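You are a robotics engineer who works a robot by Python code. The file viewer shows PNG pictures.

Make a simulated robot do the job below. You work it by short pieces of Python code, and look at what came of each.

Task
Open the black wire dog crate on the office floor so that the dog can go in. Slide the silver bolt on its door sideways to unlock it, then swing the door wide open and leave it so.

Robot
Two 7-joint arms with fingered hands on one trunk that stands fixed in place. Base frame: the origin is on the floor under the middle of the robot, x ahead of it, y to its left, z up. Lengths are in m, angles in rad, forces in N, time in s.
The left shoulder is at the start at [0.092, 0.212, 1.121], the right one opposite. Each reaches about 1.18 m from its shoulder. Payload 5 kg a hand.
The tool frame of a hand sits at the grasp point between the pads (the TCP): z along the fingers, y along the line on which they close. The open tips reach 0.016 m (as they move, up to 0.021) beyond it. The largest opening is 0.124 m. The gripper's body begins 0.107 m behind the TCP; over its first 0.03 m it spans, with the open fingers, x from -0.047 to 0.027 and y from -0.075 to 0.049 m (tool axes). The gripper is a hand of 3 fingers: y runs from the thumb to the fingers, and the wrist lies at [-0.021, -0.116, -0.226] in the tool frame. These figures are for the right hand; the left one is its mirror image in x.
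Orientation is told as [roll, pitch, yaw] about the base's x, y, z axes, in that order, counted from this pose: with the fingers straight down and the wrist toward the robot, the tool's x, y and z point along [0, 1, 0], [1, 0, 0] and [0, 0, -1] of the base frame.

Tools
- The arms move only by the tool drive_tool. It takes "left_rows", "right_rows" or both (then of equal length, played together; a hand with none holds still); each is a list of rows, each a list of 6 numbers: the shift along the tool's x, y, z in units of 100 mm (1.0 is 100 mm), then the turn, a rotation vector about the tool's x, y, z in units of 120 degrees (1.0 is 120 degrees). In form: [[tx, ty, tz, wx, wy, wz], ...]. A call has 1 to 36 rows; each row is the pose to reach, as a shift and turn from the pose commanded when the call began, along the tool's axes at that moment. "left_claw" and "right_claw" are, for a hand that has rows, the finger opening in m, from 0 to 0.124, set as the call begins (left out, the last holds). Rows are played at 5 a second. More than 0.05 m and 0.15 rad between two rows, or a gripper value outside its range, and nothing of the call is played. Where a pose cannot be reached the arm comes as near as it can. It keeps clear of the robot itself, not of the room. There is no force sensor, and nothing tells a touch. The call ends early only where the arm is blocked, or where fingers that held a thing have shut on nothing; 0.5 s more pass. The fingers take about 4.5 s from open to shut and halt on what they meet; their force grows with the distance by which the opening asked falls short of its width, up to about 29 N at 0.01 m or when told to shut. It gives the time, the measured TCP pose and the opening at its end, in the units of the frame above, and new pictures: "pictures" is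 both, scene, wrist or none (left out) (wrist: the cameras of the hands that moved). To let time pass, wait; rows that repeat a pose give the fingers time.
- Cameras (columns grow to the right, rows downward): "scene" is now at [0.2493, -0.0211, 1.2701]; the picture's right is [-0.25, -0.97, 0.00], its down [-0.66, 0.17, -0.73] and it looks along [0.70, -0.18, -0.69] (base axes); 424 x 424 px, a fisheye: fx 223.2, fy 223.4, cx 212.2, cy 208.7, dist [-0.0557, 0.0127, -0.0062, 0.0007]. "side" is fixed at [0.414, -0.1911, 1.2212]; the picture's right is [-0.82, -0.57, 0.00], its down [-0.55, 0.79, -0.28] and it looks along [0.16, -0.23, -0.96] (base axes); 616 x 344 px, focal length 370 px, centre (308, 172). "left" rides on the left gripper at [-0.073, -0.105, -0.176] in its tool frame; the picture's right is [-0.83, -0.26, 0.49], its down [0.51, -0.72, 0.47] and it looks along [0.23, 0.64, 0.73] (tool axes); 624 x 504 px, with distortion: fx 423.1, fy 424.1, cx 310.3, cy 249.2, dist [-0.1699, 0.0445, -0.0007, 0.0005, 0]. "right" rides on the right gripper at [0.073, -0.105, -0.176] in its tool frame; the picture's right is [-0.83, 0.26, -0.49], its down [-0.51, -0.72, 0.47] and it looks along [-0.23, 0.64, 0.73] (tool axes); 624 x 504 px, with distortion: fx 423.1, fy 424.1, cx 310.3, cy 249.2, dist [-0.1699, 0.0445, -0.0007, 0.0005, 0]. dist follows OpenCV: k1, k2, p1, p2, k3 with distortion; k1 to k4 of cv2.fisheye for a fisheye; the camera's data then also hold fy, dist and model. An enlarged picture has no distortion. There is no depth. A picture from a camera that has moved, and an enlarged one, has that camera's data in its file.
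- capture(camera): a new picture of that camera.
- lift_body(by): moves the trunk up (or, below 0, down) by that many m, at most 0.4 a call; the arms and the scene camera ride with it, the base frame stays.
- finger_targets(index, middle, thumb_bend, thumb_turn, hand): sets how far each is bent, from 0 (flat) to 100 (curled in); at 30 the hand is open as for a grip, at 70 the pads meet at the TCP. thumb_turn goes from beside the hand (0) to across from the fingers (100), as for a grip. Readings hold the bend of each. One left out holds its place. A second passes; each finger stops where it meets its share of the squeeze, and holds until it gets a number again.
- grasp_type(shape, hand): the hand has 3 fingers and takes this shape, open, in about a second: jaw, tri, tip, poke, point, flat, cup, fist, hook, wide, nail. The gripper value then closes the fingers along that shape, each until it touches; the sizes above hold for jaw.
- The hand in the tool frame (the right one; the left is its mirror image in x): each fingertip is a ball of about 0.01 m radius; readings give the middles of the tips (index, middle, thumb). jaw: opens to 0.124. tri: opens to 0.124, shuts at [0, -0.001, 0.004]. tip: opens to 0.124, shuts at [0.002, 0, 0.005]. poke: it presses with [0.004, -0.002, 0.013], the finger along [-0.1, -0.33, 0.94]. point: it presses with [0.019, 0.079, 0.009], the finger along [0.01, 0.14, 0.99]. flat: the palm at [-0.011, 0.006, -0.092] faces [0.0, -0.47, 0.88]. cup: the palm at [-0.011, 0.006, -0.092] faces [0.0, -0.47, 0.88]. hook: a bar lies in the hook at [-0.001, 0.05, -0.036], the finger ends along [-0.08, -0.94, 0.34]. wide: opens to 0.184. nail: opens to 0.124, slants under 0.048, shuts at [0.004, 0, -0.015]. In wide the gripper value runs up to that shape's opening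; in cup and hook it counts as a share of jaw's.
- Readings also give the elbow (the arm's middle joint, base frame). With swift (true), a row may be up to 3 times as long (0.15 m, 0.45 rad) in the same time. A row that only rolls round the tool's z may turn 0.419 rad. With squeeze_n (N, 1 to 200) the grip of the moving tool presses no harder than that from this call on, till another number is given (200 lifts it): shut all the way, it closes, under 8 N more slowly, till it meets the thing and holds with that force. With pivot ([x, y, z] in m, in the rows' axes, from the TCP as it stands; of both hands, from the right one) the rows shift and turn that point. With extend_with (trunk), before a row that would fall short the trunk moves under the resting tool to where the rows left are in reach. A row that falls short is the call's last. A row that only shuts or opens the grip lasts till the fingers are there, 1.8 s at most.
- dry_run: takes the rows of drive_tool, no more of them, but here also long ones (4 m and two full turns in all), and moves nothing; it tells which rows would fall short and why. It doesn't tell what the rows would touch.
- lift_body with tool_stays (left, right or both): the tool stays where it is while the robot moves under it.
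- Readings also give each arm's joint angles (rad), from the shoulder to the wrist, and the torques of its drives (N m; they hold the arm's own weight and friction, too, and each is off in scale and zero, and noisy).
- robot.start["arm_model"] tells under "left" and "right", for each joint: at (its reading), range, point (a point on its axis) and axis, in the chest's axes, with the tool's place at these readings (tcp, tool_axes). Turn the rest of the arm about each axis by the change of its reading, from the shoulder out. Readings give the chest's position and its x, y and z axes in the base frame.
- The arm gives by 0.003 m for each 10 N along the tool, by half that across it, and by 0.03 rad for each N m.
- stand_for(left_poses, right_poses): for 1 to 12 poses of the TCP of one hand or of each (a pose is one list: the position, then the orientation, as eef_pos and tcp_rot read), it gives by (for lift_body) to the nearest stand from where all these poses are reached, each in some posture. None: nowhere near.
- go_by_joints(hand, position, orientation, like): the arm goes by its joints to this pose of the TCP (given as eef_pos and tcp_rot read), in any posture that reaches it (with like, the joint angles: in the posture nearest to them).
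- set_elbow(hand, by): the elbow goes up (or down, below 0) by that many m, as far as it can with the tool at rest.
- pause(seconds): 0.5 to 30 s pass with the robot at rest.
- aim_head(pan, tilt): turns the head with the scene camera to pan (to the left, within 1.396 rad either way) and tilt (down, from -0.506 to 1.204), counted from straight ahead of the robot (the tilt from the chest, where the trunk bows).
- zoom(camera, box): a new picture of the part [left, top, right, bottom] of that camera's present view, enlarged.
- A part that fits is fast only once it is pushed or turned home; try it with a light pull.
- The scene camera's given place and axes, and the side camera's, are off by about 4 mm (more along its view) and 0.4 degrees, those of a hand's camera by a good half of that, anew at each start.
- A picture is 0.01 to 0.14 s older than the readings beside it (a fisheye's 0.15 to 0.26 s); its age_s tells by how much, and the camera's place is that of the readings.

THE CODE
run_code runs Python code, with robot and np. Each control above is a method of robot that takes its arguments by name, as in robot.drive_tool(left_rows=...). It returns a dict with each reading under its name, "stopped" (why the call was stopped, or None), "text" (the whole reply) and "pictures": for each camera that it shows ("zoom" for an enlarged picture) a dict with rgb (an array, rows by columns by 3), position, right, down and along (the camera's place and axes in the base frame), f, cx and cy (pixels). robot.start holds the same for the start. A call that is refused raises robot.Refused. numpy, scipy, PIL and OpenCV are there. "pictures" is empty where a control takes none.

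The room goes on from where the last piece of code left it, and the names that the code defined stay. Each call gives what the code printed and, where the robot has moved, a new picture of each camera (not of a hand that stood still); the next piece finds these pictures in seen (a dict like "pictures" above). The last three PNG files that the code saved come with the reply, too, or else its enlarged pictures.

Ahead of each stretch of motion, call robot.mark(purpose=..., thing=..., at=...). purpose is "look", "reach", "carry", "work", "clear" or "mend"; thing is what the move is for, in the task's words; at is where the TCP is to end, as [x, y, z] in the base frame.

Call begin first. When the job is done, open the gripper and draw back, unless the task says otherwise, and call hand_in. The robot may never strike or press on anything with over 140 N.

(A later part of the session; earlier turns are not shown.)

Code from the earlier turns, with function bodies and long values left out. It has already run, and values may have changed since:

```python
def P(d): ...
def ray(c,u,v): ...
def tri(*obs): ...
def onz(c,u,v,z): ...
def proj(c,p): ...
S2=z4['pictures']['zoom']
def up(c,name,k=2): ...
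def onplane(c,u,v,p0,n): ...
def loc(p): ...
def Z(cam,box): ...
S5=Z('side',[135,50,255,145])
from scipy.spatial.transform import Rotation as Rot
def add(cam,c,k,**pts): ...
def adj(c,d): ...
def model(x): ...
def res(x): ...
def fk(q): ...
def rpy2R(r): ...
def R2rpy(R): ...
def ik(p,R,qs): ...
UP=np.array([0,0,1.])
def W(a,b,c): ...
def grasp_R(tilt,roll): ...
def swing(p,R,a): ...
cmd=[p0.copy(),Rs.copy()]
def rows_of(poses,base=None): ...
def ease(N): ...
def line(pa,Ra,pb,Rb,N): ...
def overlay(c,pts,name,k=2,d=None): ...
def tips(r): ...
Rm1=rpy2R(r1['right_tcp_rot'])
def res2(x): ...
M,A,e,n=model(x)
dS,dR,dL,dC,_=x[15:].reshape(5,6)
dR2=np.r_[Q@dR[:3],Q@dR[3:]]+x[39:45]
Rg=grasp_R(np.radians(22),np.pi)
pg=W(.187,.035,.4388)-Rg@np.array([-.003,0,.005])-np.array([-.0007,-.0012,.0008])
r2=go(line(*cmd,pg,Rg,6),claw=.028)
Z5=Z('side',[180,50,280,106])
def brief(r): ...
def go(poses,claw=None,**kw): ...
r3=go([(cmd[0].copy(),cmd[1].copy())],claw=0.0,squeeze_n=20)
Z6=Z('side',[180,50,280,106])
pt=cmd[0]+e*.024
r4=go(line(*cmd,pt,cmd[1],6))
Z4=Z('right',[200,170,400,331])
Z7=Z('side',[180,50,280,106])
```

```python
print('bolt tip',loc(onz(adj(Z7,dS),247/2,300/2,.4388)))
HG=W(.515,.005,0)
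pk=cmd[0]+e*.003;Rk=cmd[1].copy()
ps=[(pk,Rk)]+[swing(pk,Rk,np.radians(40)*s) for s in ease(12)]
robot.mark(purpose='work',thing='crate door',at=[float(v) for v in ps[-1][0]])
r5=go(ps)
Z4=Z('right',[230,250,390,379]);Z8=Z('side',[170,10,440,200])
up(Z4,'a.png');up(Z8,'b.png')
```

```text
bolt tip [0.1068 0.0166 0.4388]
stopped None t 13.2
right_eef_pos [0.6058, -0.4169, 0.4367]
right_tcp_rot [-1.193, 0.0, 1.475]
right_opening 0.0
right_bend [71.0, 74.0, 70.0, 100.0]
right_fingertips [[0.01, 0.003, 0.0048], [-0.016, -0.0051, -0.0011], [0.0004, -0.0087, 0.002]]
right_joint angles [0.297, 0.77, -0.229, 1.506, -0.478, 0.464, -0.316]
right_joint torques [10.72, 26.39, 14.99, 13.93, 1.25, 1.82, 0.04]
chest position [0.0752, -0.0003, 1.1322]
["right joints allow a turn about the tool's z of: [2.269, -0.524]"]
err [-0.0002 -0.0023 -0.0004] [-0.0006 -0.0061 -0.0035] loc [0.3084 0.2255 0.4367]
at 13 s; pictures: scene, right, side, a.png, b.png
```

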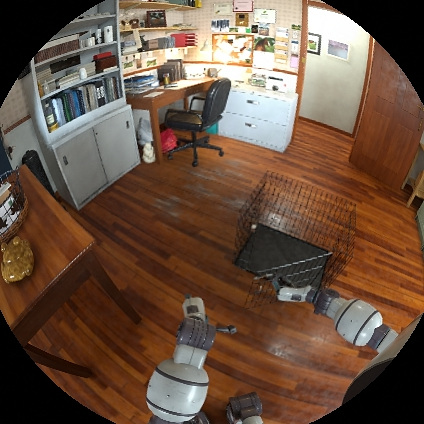

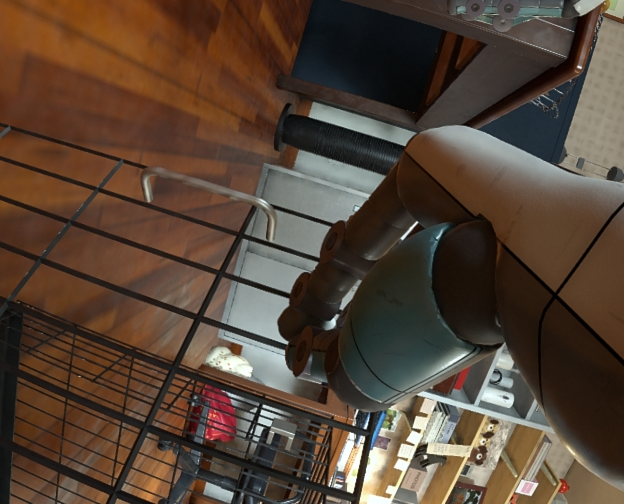

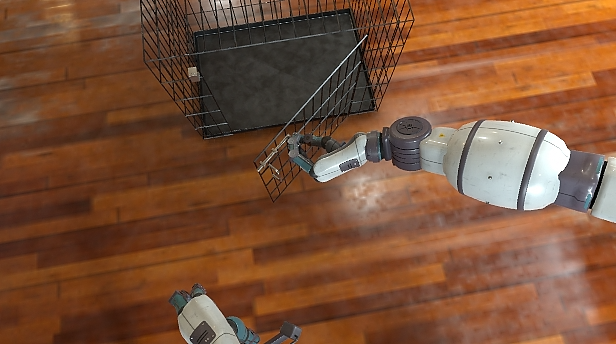

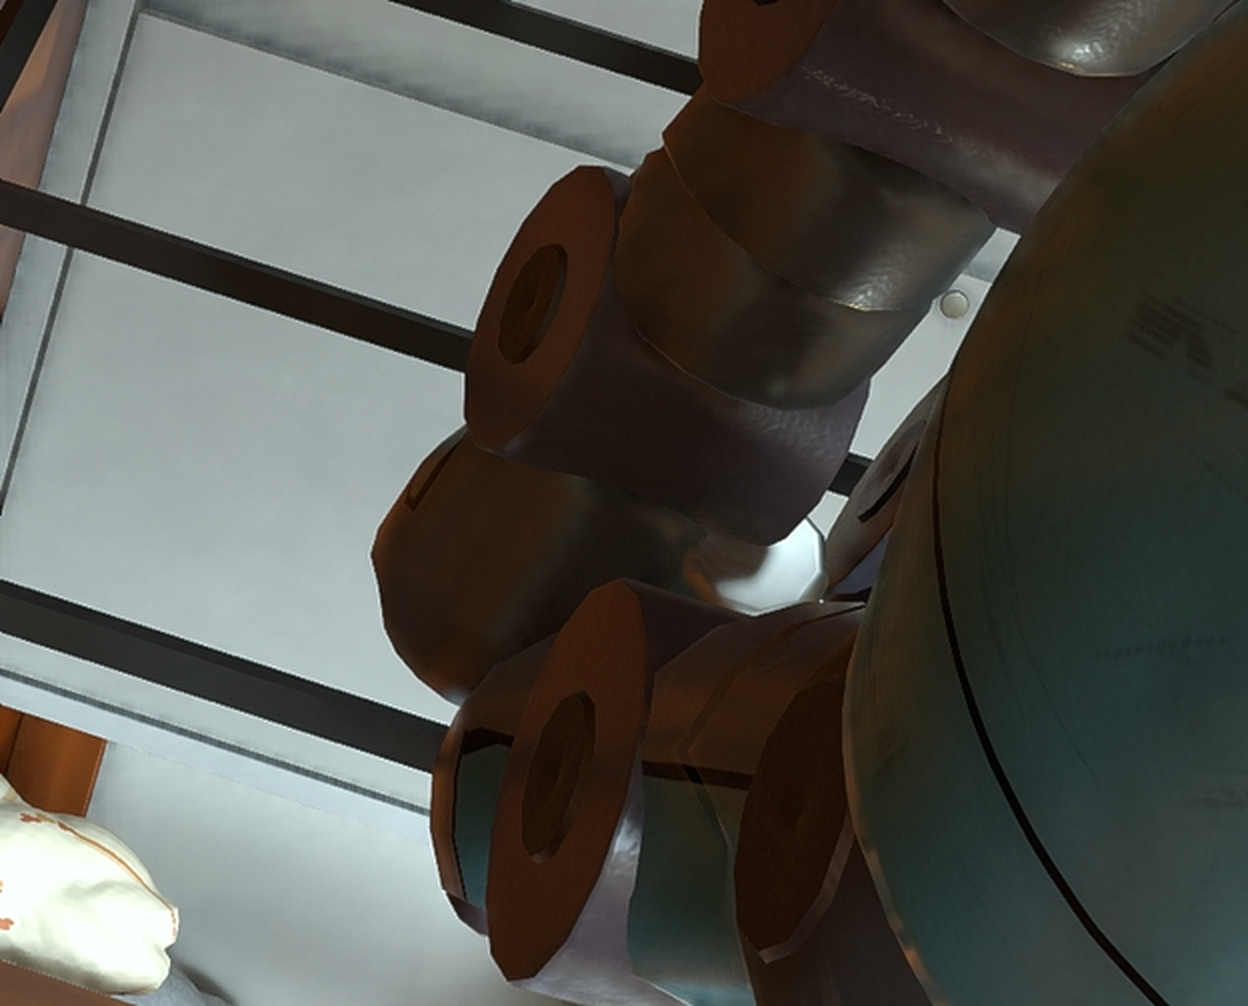

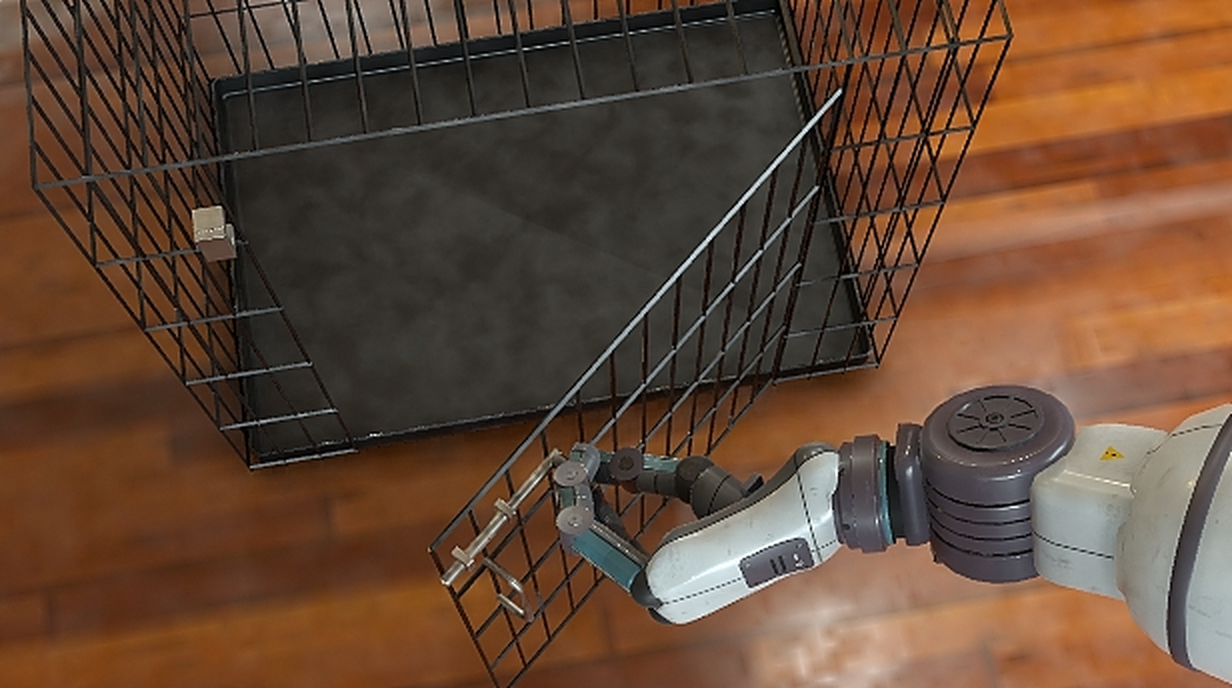

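```python
Z9=Z('side',[240,118,340,174]);Z10=Z('side',[320,10,420,66])
up(Z9,'a.png');up(Z10,'b.png')
print(loc(onz(adj(Z8,dS),840/2,91/2,.4768)),loc(onz(adj(Z8,dS),430/2,550/2,.4768)))
print(loc(onz(adj(S2,dS),624/2,194/2,.4768)),loc(onz(adj(S5,dS),627/2,82/2,.4768)))
```

```text
[0.5139 0.0059 0.4768] [0.2088 0.2706 0.4768]
[0.5129 0.0061 0.4768] [0.1107 0.0055 0.4768]
at 13 s; pictures: a.png, b.png
```

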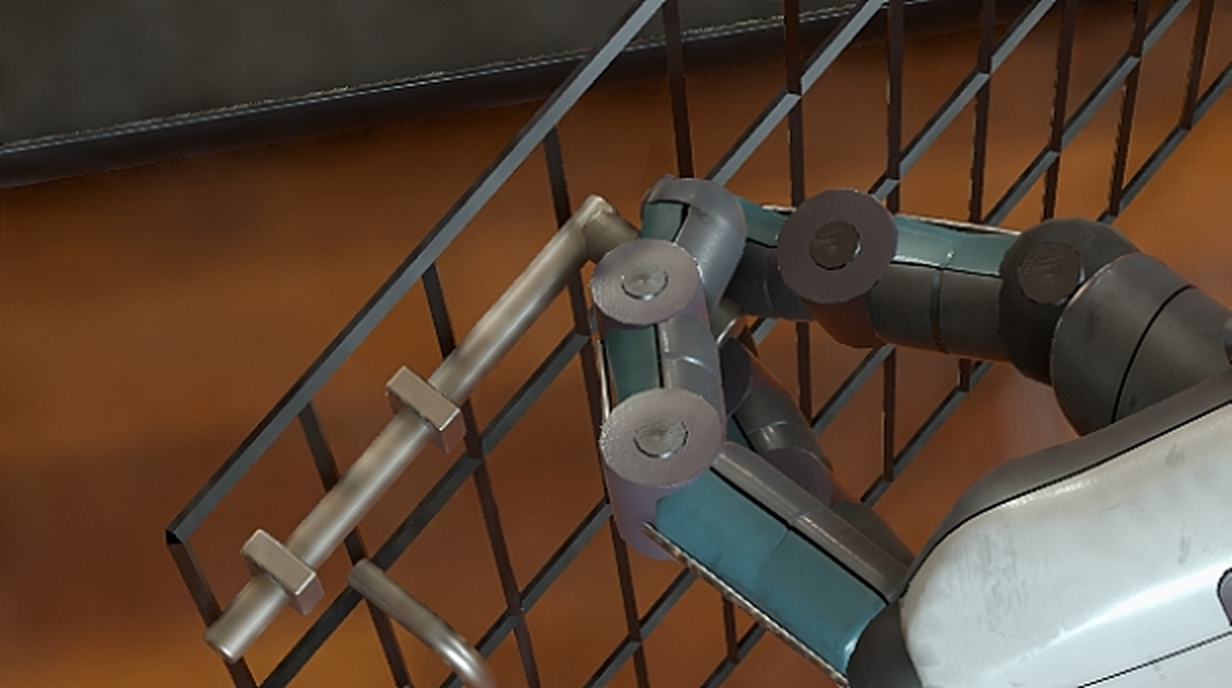

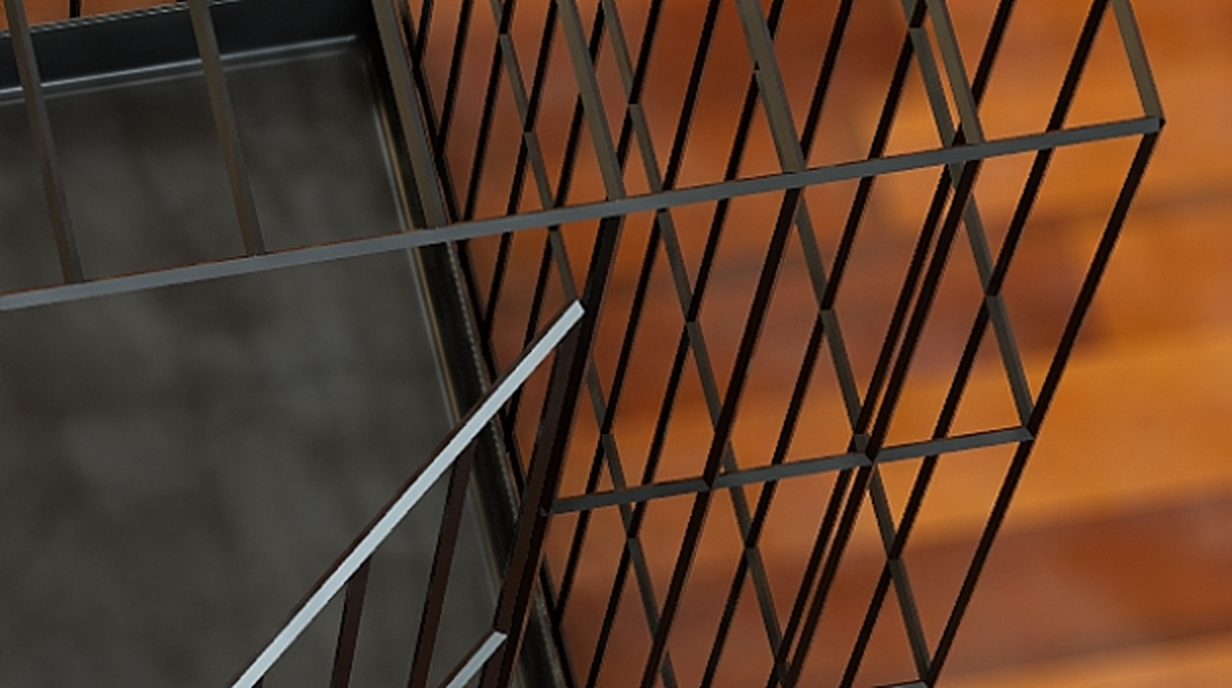

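```python
ps=[swing(pk-e*.003*min(1,4*s),Rk,np.radians(40+48*s)) for s in ease(13)]
print(robot.dry_run(right_rows=rows_of(ps+[swing(pk-e*.003,Rk,np.radians(a)) for a in (95,100,105,110)]))['text'])
robot.mark(purpose='work',thing='crate door',at=[float(v) for v in ps[-1][0]])
r6=go(ps)
Z4=Z('right',[230,250,390,379]);Z8=Z('side',[280,10,616,240])
up(Z4,'a.png');up(Z8,'b.png')
```

```text
every row is in reach
right fingertips at the last pose, as now bent (base frame): [[0.319, -0.622, 0.425], [0.327, -0.619, 0.451], [0.329, -0.624, 0.436]]
stopped None t 17.2
right_eef_pos [0.3799, -0.5202, 0.4368]
right_tcp_rot [-1.188, 0.001, 2.315]
right_opening 0.0
right_bend [70.0, 73.0, 73.0, 100.0]
right_fingertips [[0.01, 0.0046, 0.0044], [-0.0148, 0.0001, 0.0013], [-0.0003, -0.0037, 0.001]]
right_joint angles [0.262, 1.03, -0.326, 1.131, -0.62, 1.468, -0.585]
right_joint torques [3.44, 36.43, 11.29, 3.14, 1.14, 1.29, 0.36]
chest position [0.0755, -0.0009, 1.1325]
["right joints allow a turn about the tool's z of: [6.283, -5.061]"]
err [-0.0005 -0.0011 -0.0003] [ 0.0001 -0.0015 -0.0012] loc [0.5416 0.3111 0.4368]
at 17 s; pictures: scene, right, side, a.png, b.png
```

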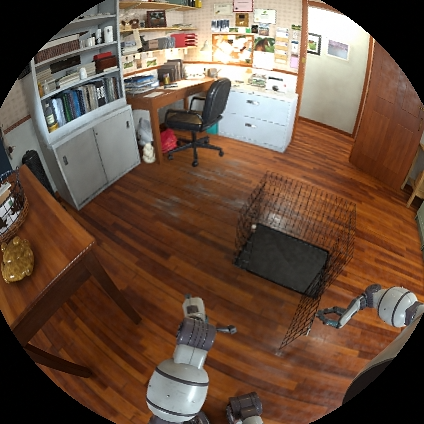

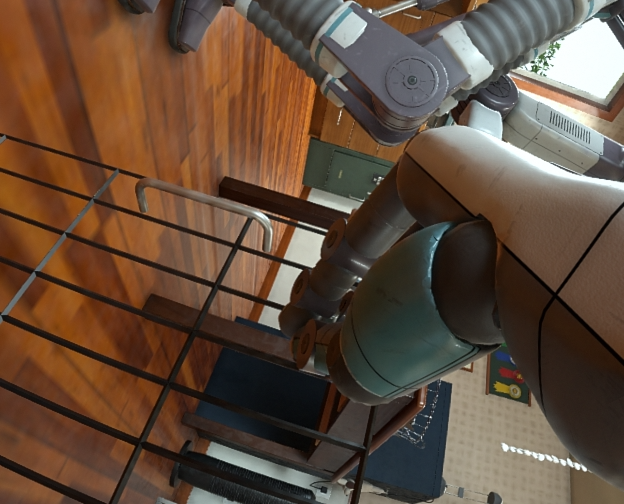

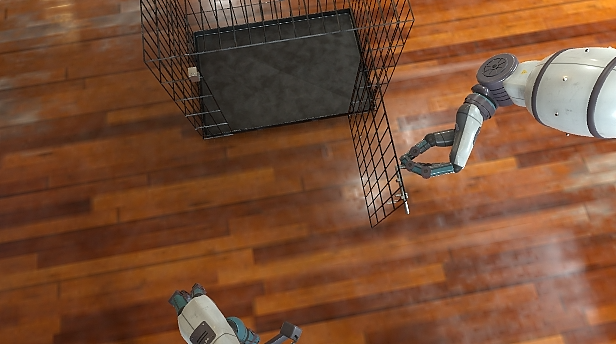

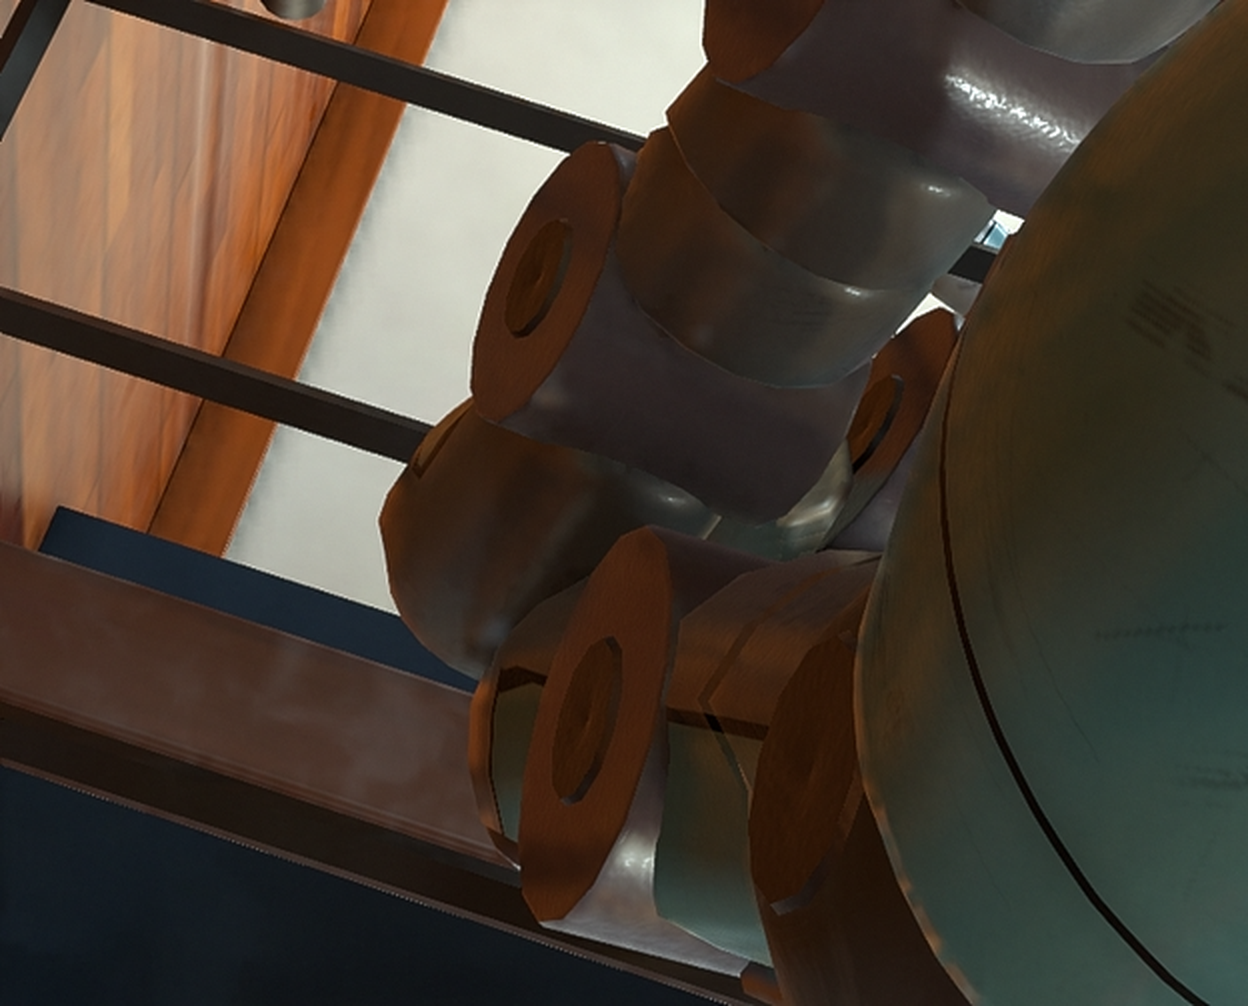

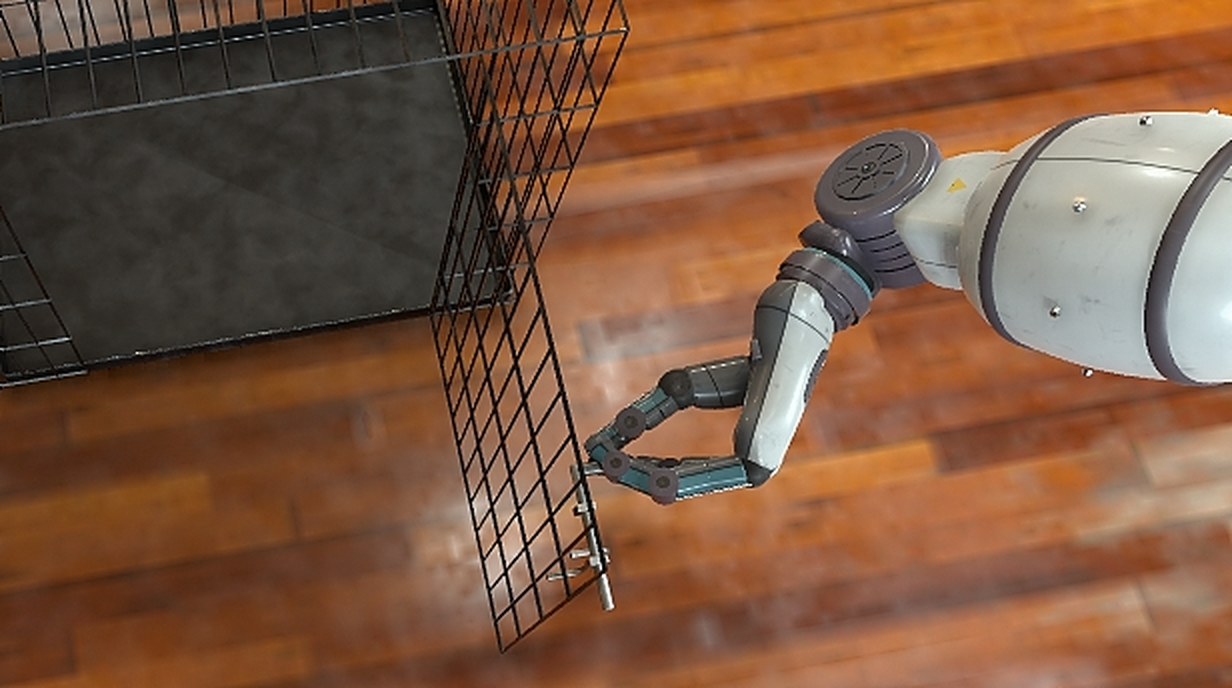

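```python
Z9=Z('side',[350,145,484,220]);Z10=Z('scene',[285,295,345,355])
up(Z9,'a.png');up(Z10,'b.png')
def door_angle(p):
    l=loc(p);return np.degrees(np.arctan2(l[1]-.006,.5135-l[0])),np.hypot(l[1]-.006,.5135-l[0])
print(door_angle(onz(adj(Z8,dS),605/2,570/2,.4768)),door_angle(onz(adj(Z8,dS),502/2,653/2,.032)))
print('bolt tip',door_angle(onz(adj(Z8,dS),610/2,609/2,.4388)),'retracted',.5135-.1068)
```

```text
(np.float64(89.3590496992918), np.float64(0.4025938066060901)) (np.float64(89.40245967995996), np.float64(0.40355172960680513))
bolt tip (np.float64(90.44861951989758), np.float64(0.4251040775532056)) retracted 0.40669999999999995
at 17 s; pictures: a.png, b.png
```

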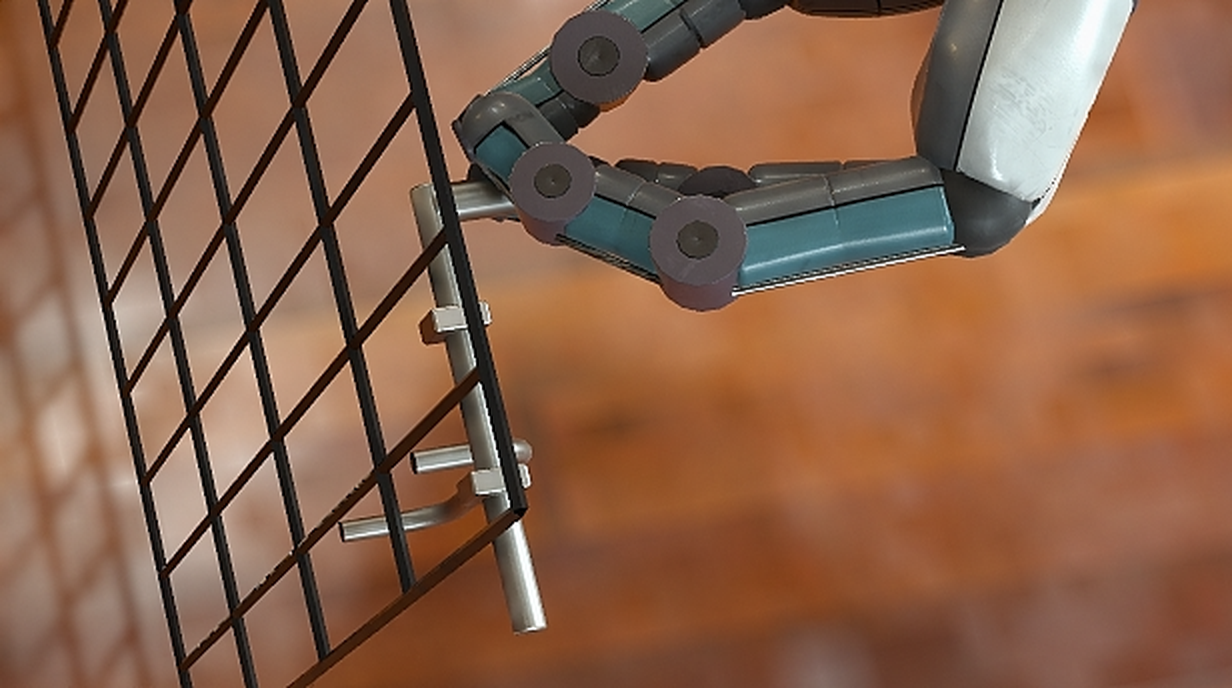

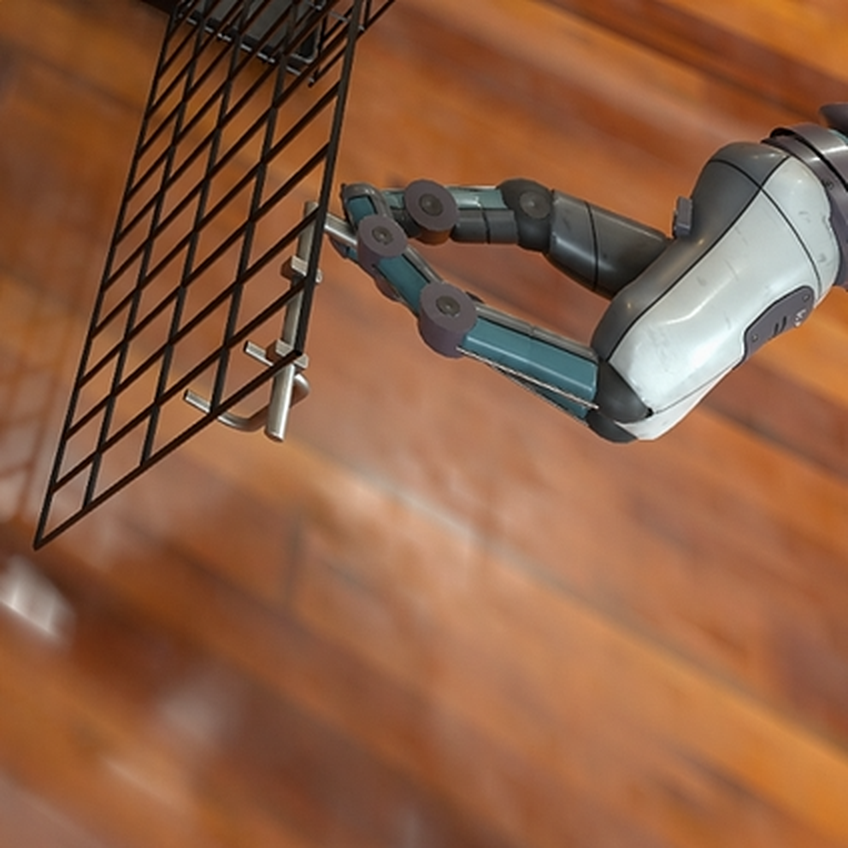

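```python
ps=[swing(pk-e*.003+e*.017*s,Rk,np.radians(88+16*s)) for s in ease(9)]
robot.mark(purpose='work',thing='crate door',at=[float(v) for v in ps[-1][0]])
r7=go(ps,squeeze_n=8)
Z4=Z('right',[230,250,390,379]);Z8=Z('side',[280,10,616,240]);Z9=Z('side',[390,135,524,210])
up(Z4,'a.png');up(Z8,'b.png');up(Z9,'c.png')
```

```text
stopped None t 19.5
right_eef_pos [0.3484, -0.6016, 0.4358]
right_tcp_rot [-1.188, 0.004, 2.59]
right_opening 0.0
right_bend [70.0, 71.0, 71.0, 100.0]
right_fingertips [[0.0089, 0.0051, 0.0068], [-0.0155, 0.0048, 0.0051], [-0.0011, -0.0091, 0.0029]]
right_joint angles [0.565, 0.998, -0.487, 0.731, -0.874, 1.869, -0.784]
right_joint torques [7.91, 41.54, 9.92, 0.62, 0.97, 1.34, 0.29]
chest position [0.0754, -0.0007, 1.1325]
["right joints allow a turn about the tool's z of: [0.175, -2.443]"]
err [-0.0005 -0.0015 -0.0013] [-0.0011 -0.004  -0.0055] loc [0.6212 0.2754 0.4358]
at 20 s; pictures: scene, right, side, a.png, b.png, c.png
```

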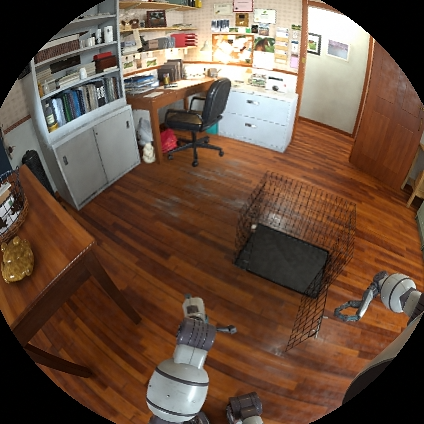

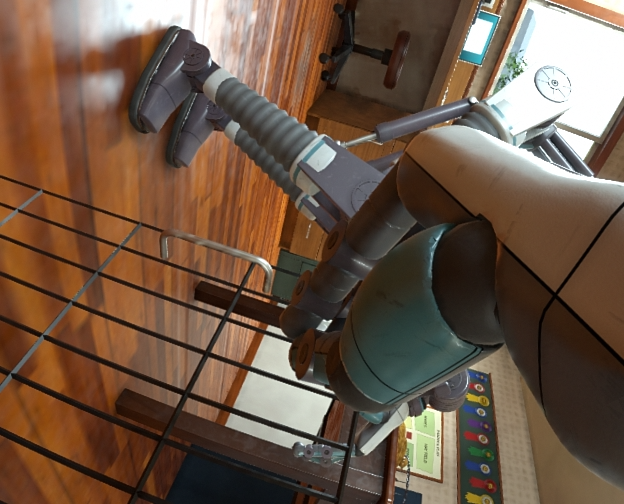

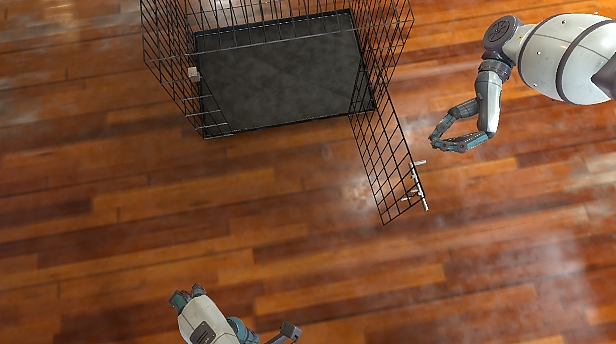

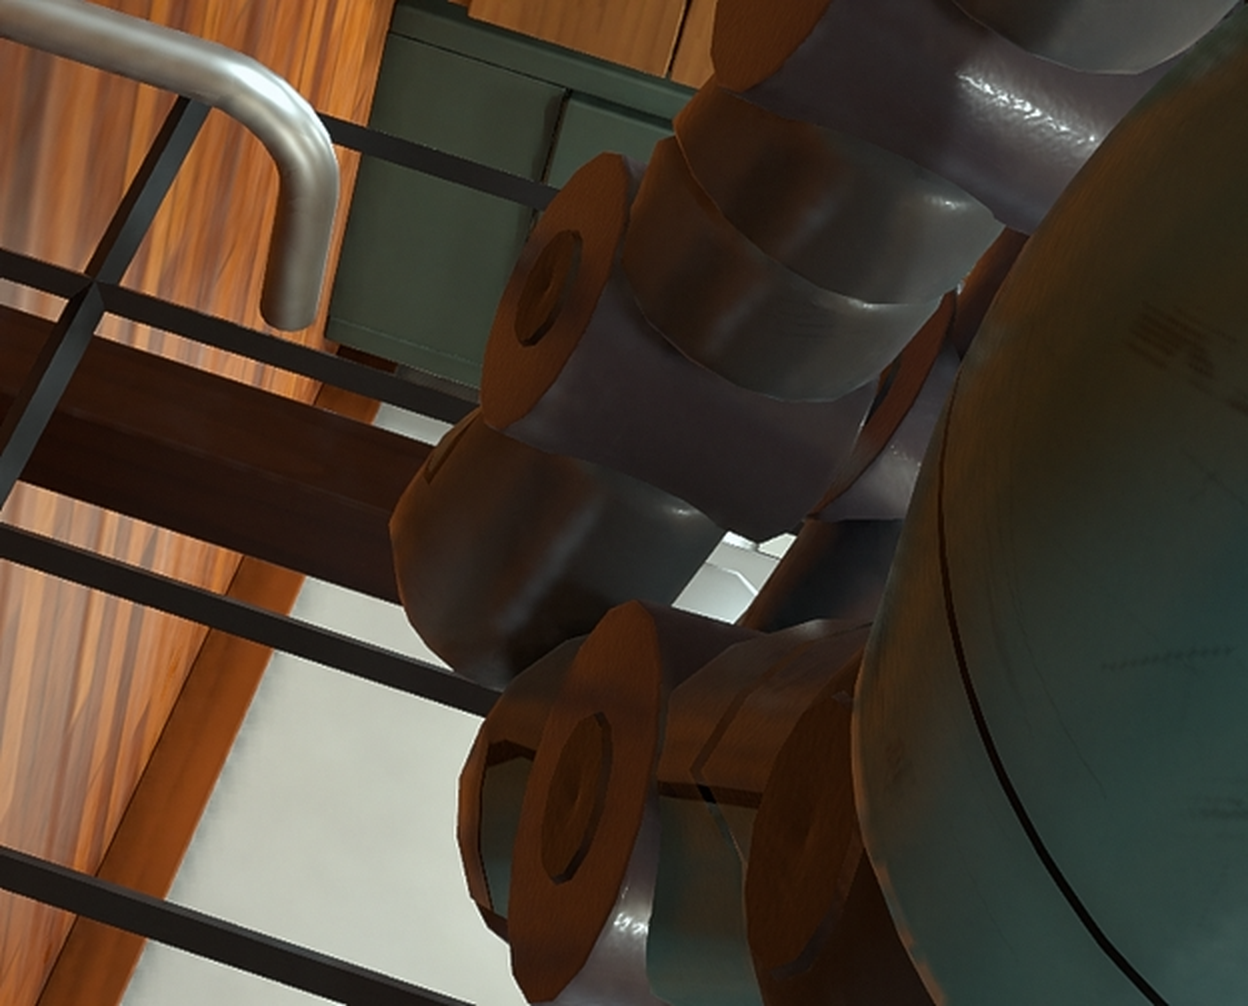

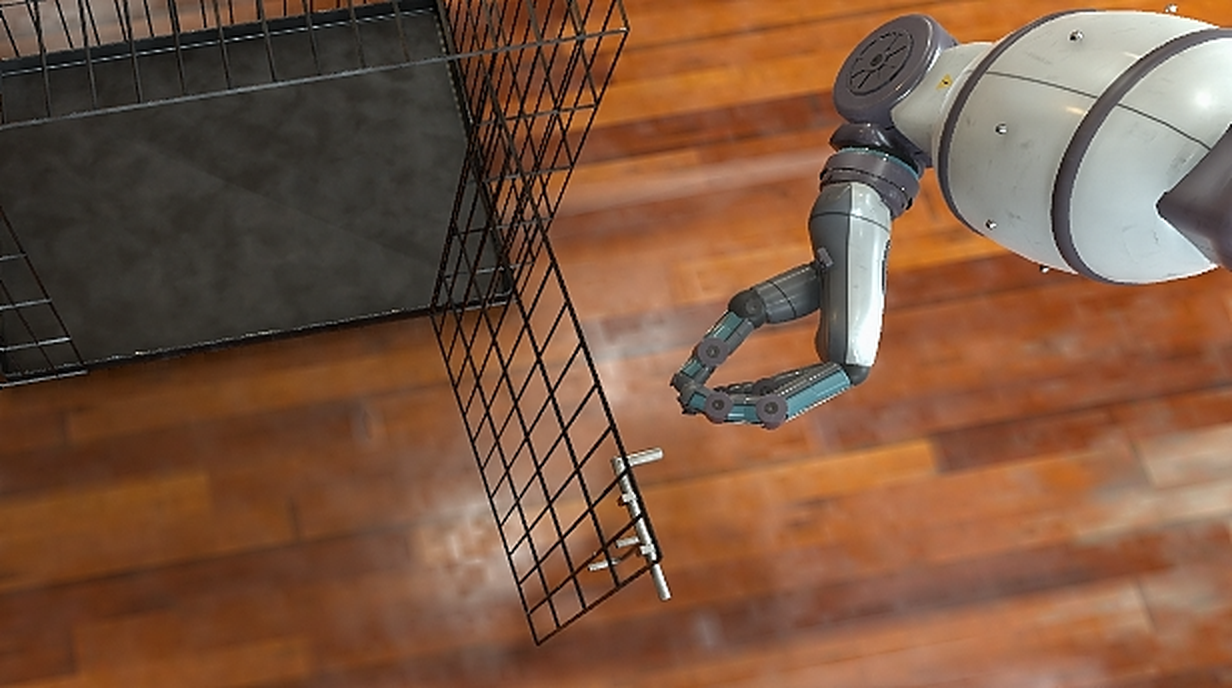

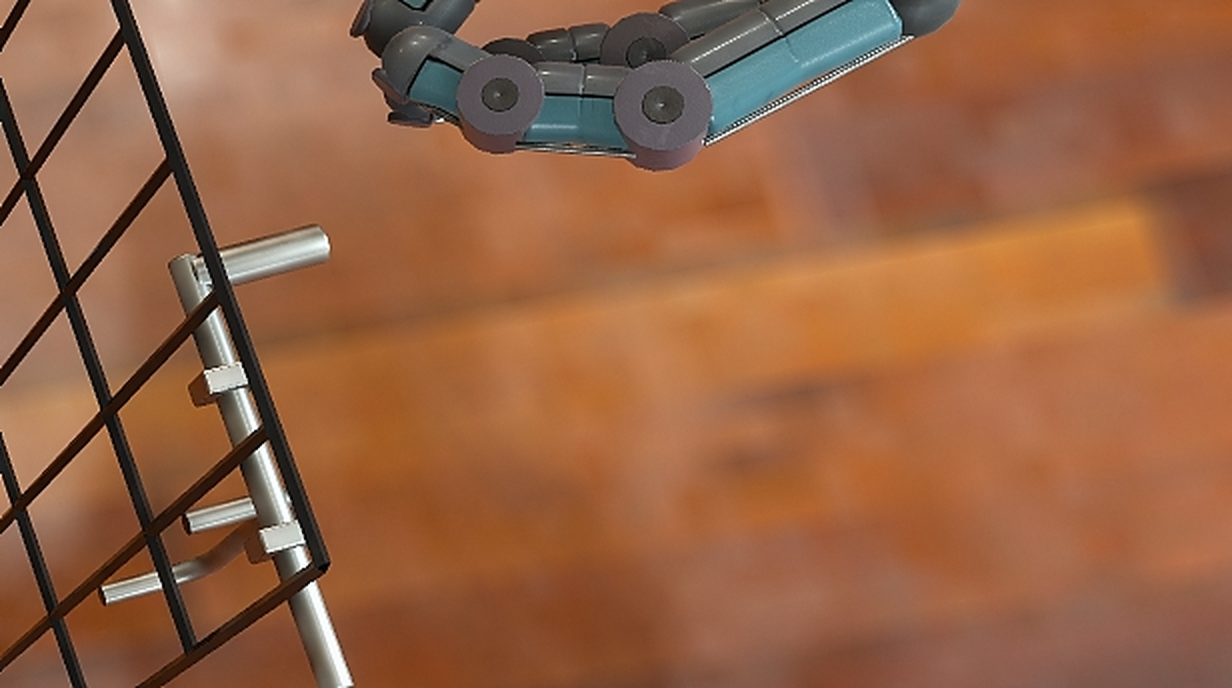

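```python
a1=door_angle(onz(adj(Z9,dS),323/2,566/2,.4768));a2=door_angle(onz(adj(Z8,dS),537/2,644/2,.032));print(a1,a2)
Kt=onz(adj(Z9,dS),326/2,240/2,.4395);Kb=onz(adj(Z9,dS),190/2,277/2,.4395);print(Kt,Kb,door_angle(Kt),door_angle(Kb))
print('bolt tip',door_angle(onz(adj(Z8,dS),667/2,599/2,.4388)))
T7=tips(r7)
print('mid obs',onz(adj(Z9,dS),417/2,62/2,T7['mid'][2]),T7)
th=np.radians(a1[0]);HG=W(.5135,.006,0)
def D(a,b,c,t=None): return swing(W(a,b,c),np.eye(3),th if t is None else t)[0]
pts={'Kt':Kt,'Kb':Kb,'D3':D(.1113,.0053,.3656),'D2':D(.1113,.0053,.2545),'D1':D(.1113,.0053,.1433),'hatt':D(.1425,.009,.389),**T7}
for i in range(1,6):pts['w%d'%i]=D(.1113+i*.4018/11,.0053,.3656);pts['t%d'%i]=D(.1113+i*.4018/11,.0053,.4768)
Z11=Z('side',[390,110,524,185]);Z12=Z('scene',[305,290,365,350])
Q=rpy2R(r7['right_tcp_rot'])@Rm1.T;dR7=np.r_[Q@dR2[:3],Q@dR2[3:]]
overlay(seen['right'],pts,'a.png',d=dR7);overlay(Z11,pts,'b.png',d=dS);overlay(Z12,pts,'c.png',d=dC)
```

```text
(np.float64(95.04775965514884), np.float64(0.40291330360915323)) (np.float64(95.00659467190373), np.float64(0.4021245329908674))
[ 0.3416 -0.5412  0.4395] [ 0.364  -0.5142  0.4395] (np.float64(102.45142824789373), np.float64(0.3247095704111413)) (np.float64(96.2515451616057), np.float64(0.3224019196594846))
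bolt tip (np.float64(96.10856146754145), np.float64(0.42755205526636764))
mid obs [ 0.347  -0.5896  0.4483] {'ix': array([ 0.3457, -0.5964,  0.425 ]), 'mid': array([ 0.3498, -0.5901,  0.4483]), 'th': array([ 0.3578, -0.6037,  0.4358])}
at 20 s; pictures: a.png, b.png, c.png
```

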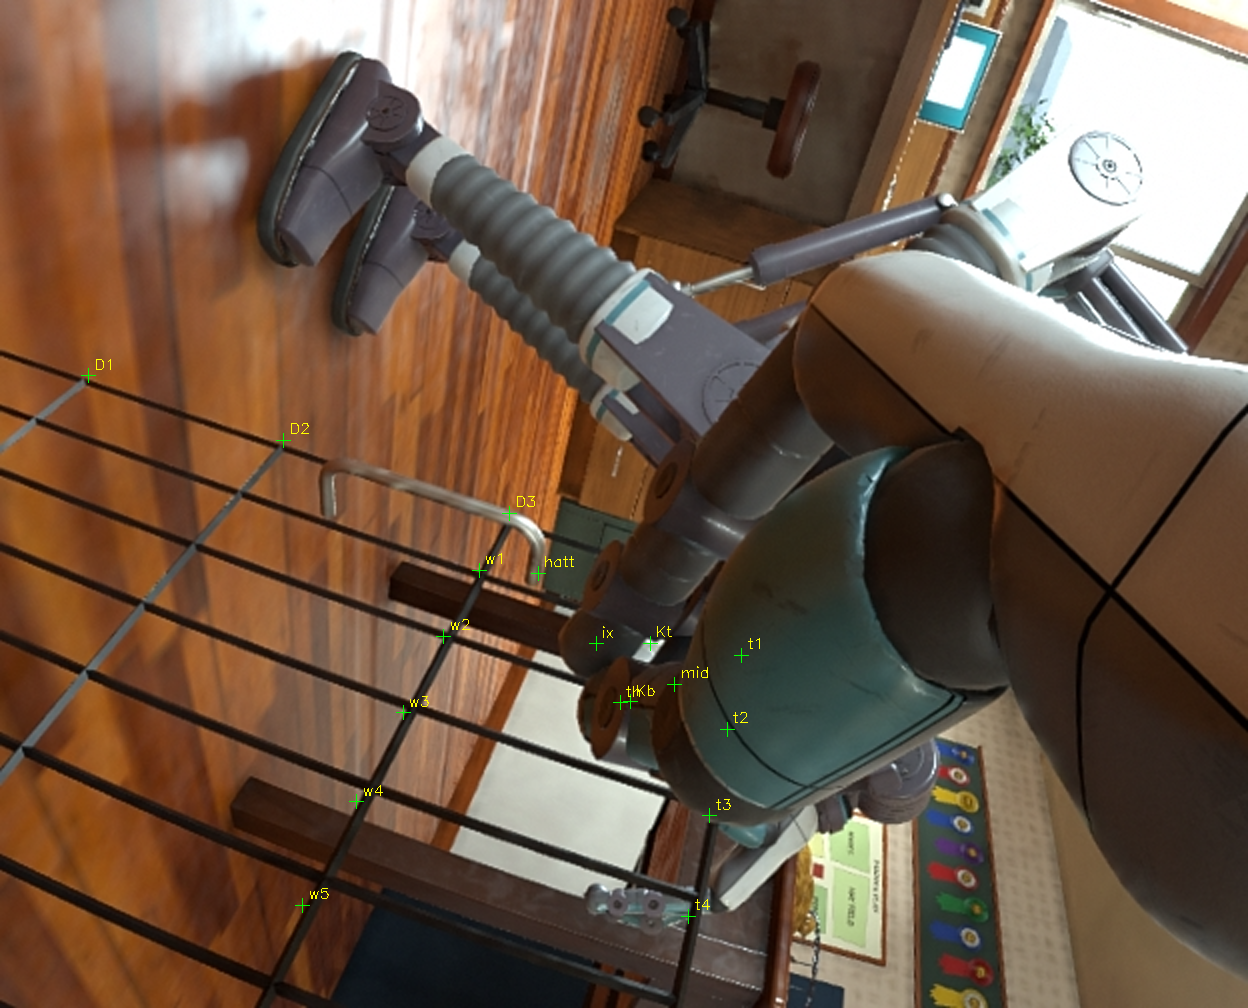

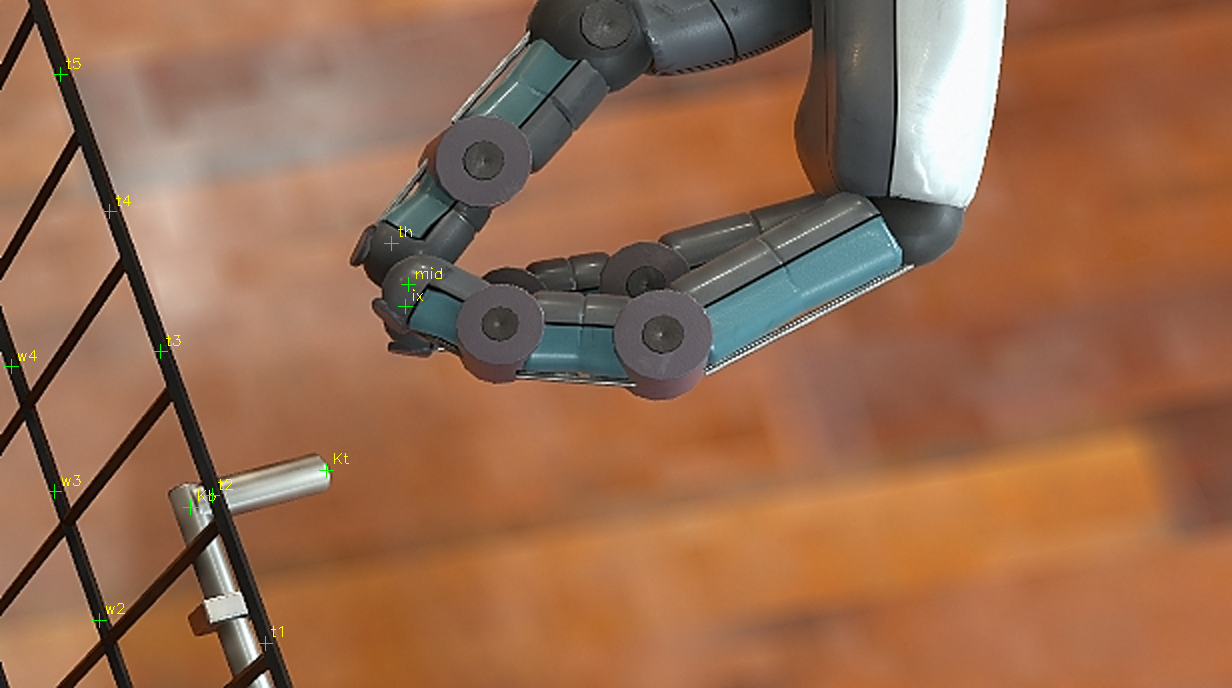

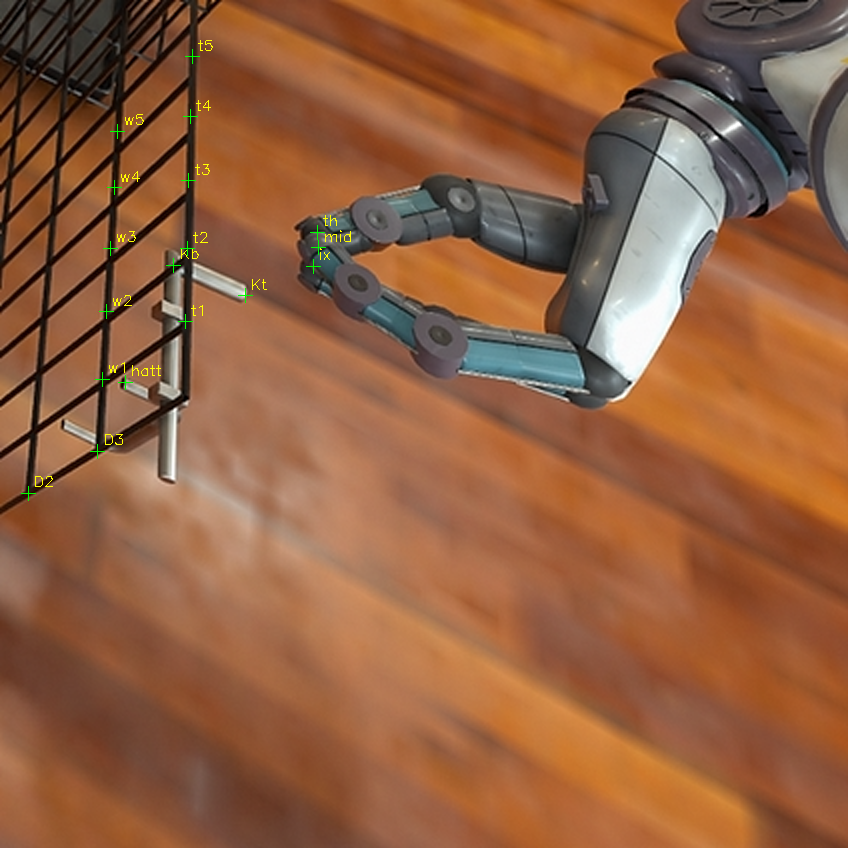

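```python
Qd=Rot.from_rotvec([0,0,th]).as_matrix();ed,nd=Qd@e,Qd@n
Rg2=Qd@Rg
kp=Kt-nd*.014+np.array([.002,-.0005,0]);kp[2]=.4398
pg2=kp-Rg2@np.array([.0042,0,.004])-np.array([-.0005,-.0013,-.0005])
dlt=pg2-cmd[0];print(dlt@ed,dlt@nd,dlt[2])
sm=lambda s:np.clip(s,0,1)**2*(3-2*np.clip(s,0,1))
rv=Rot.from_matrix(Rg2@cmd[1].T).as_rotvec()
ps=[(cmd[0]+(ed*(dlt@ed)+UP*dlt[2])*sm(s/.7)+nd*(dlt@nd)*sm((s-.3)/.7),Rot.from_rotvec(rv*sm(s)).as_matrix()@cmd[1]) for s in np.arange(1,11)/10]
robot.mark(purpose='mend',thing='silver bolt',at=[float(v) for v in pg2])
r8=go(ps,claw=.032,squeeze_n=20)
Z4=Z('right',[230,250,390,379]);Z9=Z('side',[380,125,514,200])
Q=rpy2R(r8['right_tcp_rot'])@Rm1.T;dR8=np.r_[Q@dR2[:3],Q@dR2[3:]]
overlay(Z4,{'kp':kp,'kt':kp+nd*.014,**tips(r8)},'a.png',d=dR8);up(Z9,'b.png')
print({k:np.array([(v-kp)@ed,(v-kp)@nd,(v-kp)[2]]) for k,v in tips(r8).items()})
```

```text
-0.042266600730684084 -0.05438001216824152 0.008601117159464933
stopped None t 22.0
right_eef_pos [0.3525, -0.5324, 0.4452]
right_tcp_rot [-1.188, 0.001, 2.439]
right_opening 0.031
right_bend [60.0, 60.0, 61.0, 100.0]
right_fingertips [[0.0074, 0.0262, 0.0054], [-0.0166, 0.0249, 0.0047], [-0.0003, -0.0272, 0.0037]]
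right_joint angles [0.279, 1.065, -0.365, 1.103, -0.667, 1.566, -0.642]
right_joint torques [4.07, 37.48, 11.26, 2.0, 1.15, 1.31, 0.27]
chest position [0.0755, -0.0008, 1.1325]
["right joints allow a turn about the tool's z of: [4.363, -2.618]"]
err [ 0.0007 -0.0011 -0.0005] [ 0.0003 -0.0015 -0.0002] loc [0.5696 0.3217 0.4452]
{'ix': array([-0.0254, -0.001 , -0.0035]), 'mid': array([-0.0241, -0.0094,  0.019 ]), 'th': array([ 0.028 , -0.0023,  0.0043])}
at 22 s; pictures: scene, right, side, a.png, b.png
```

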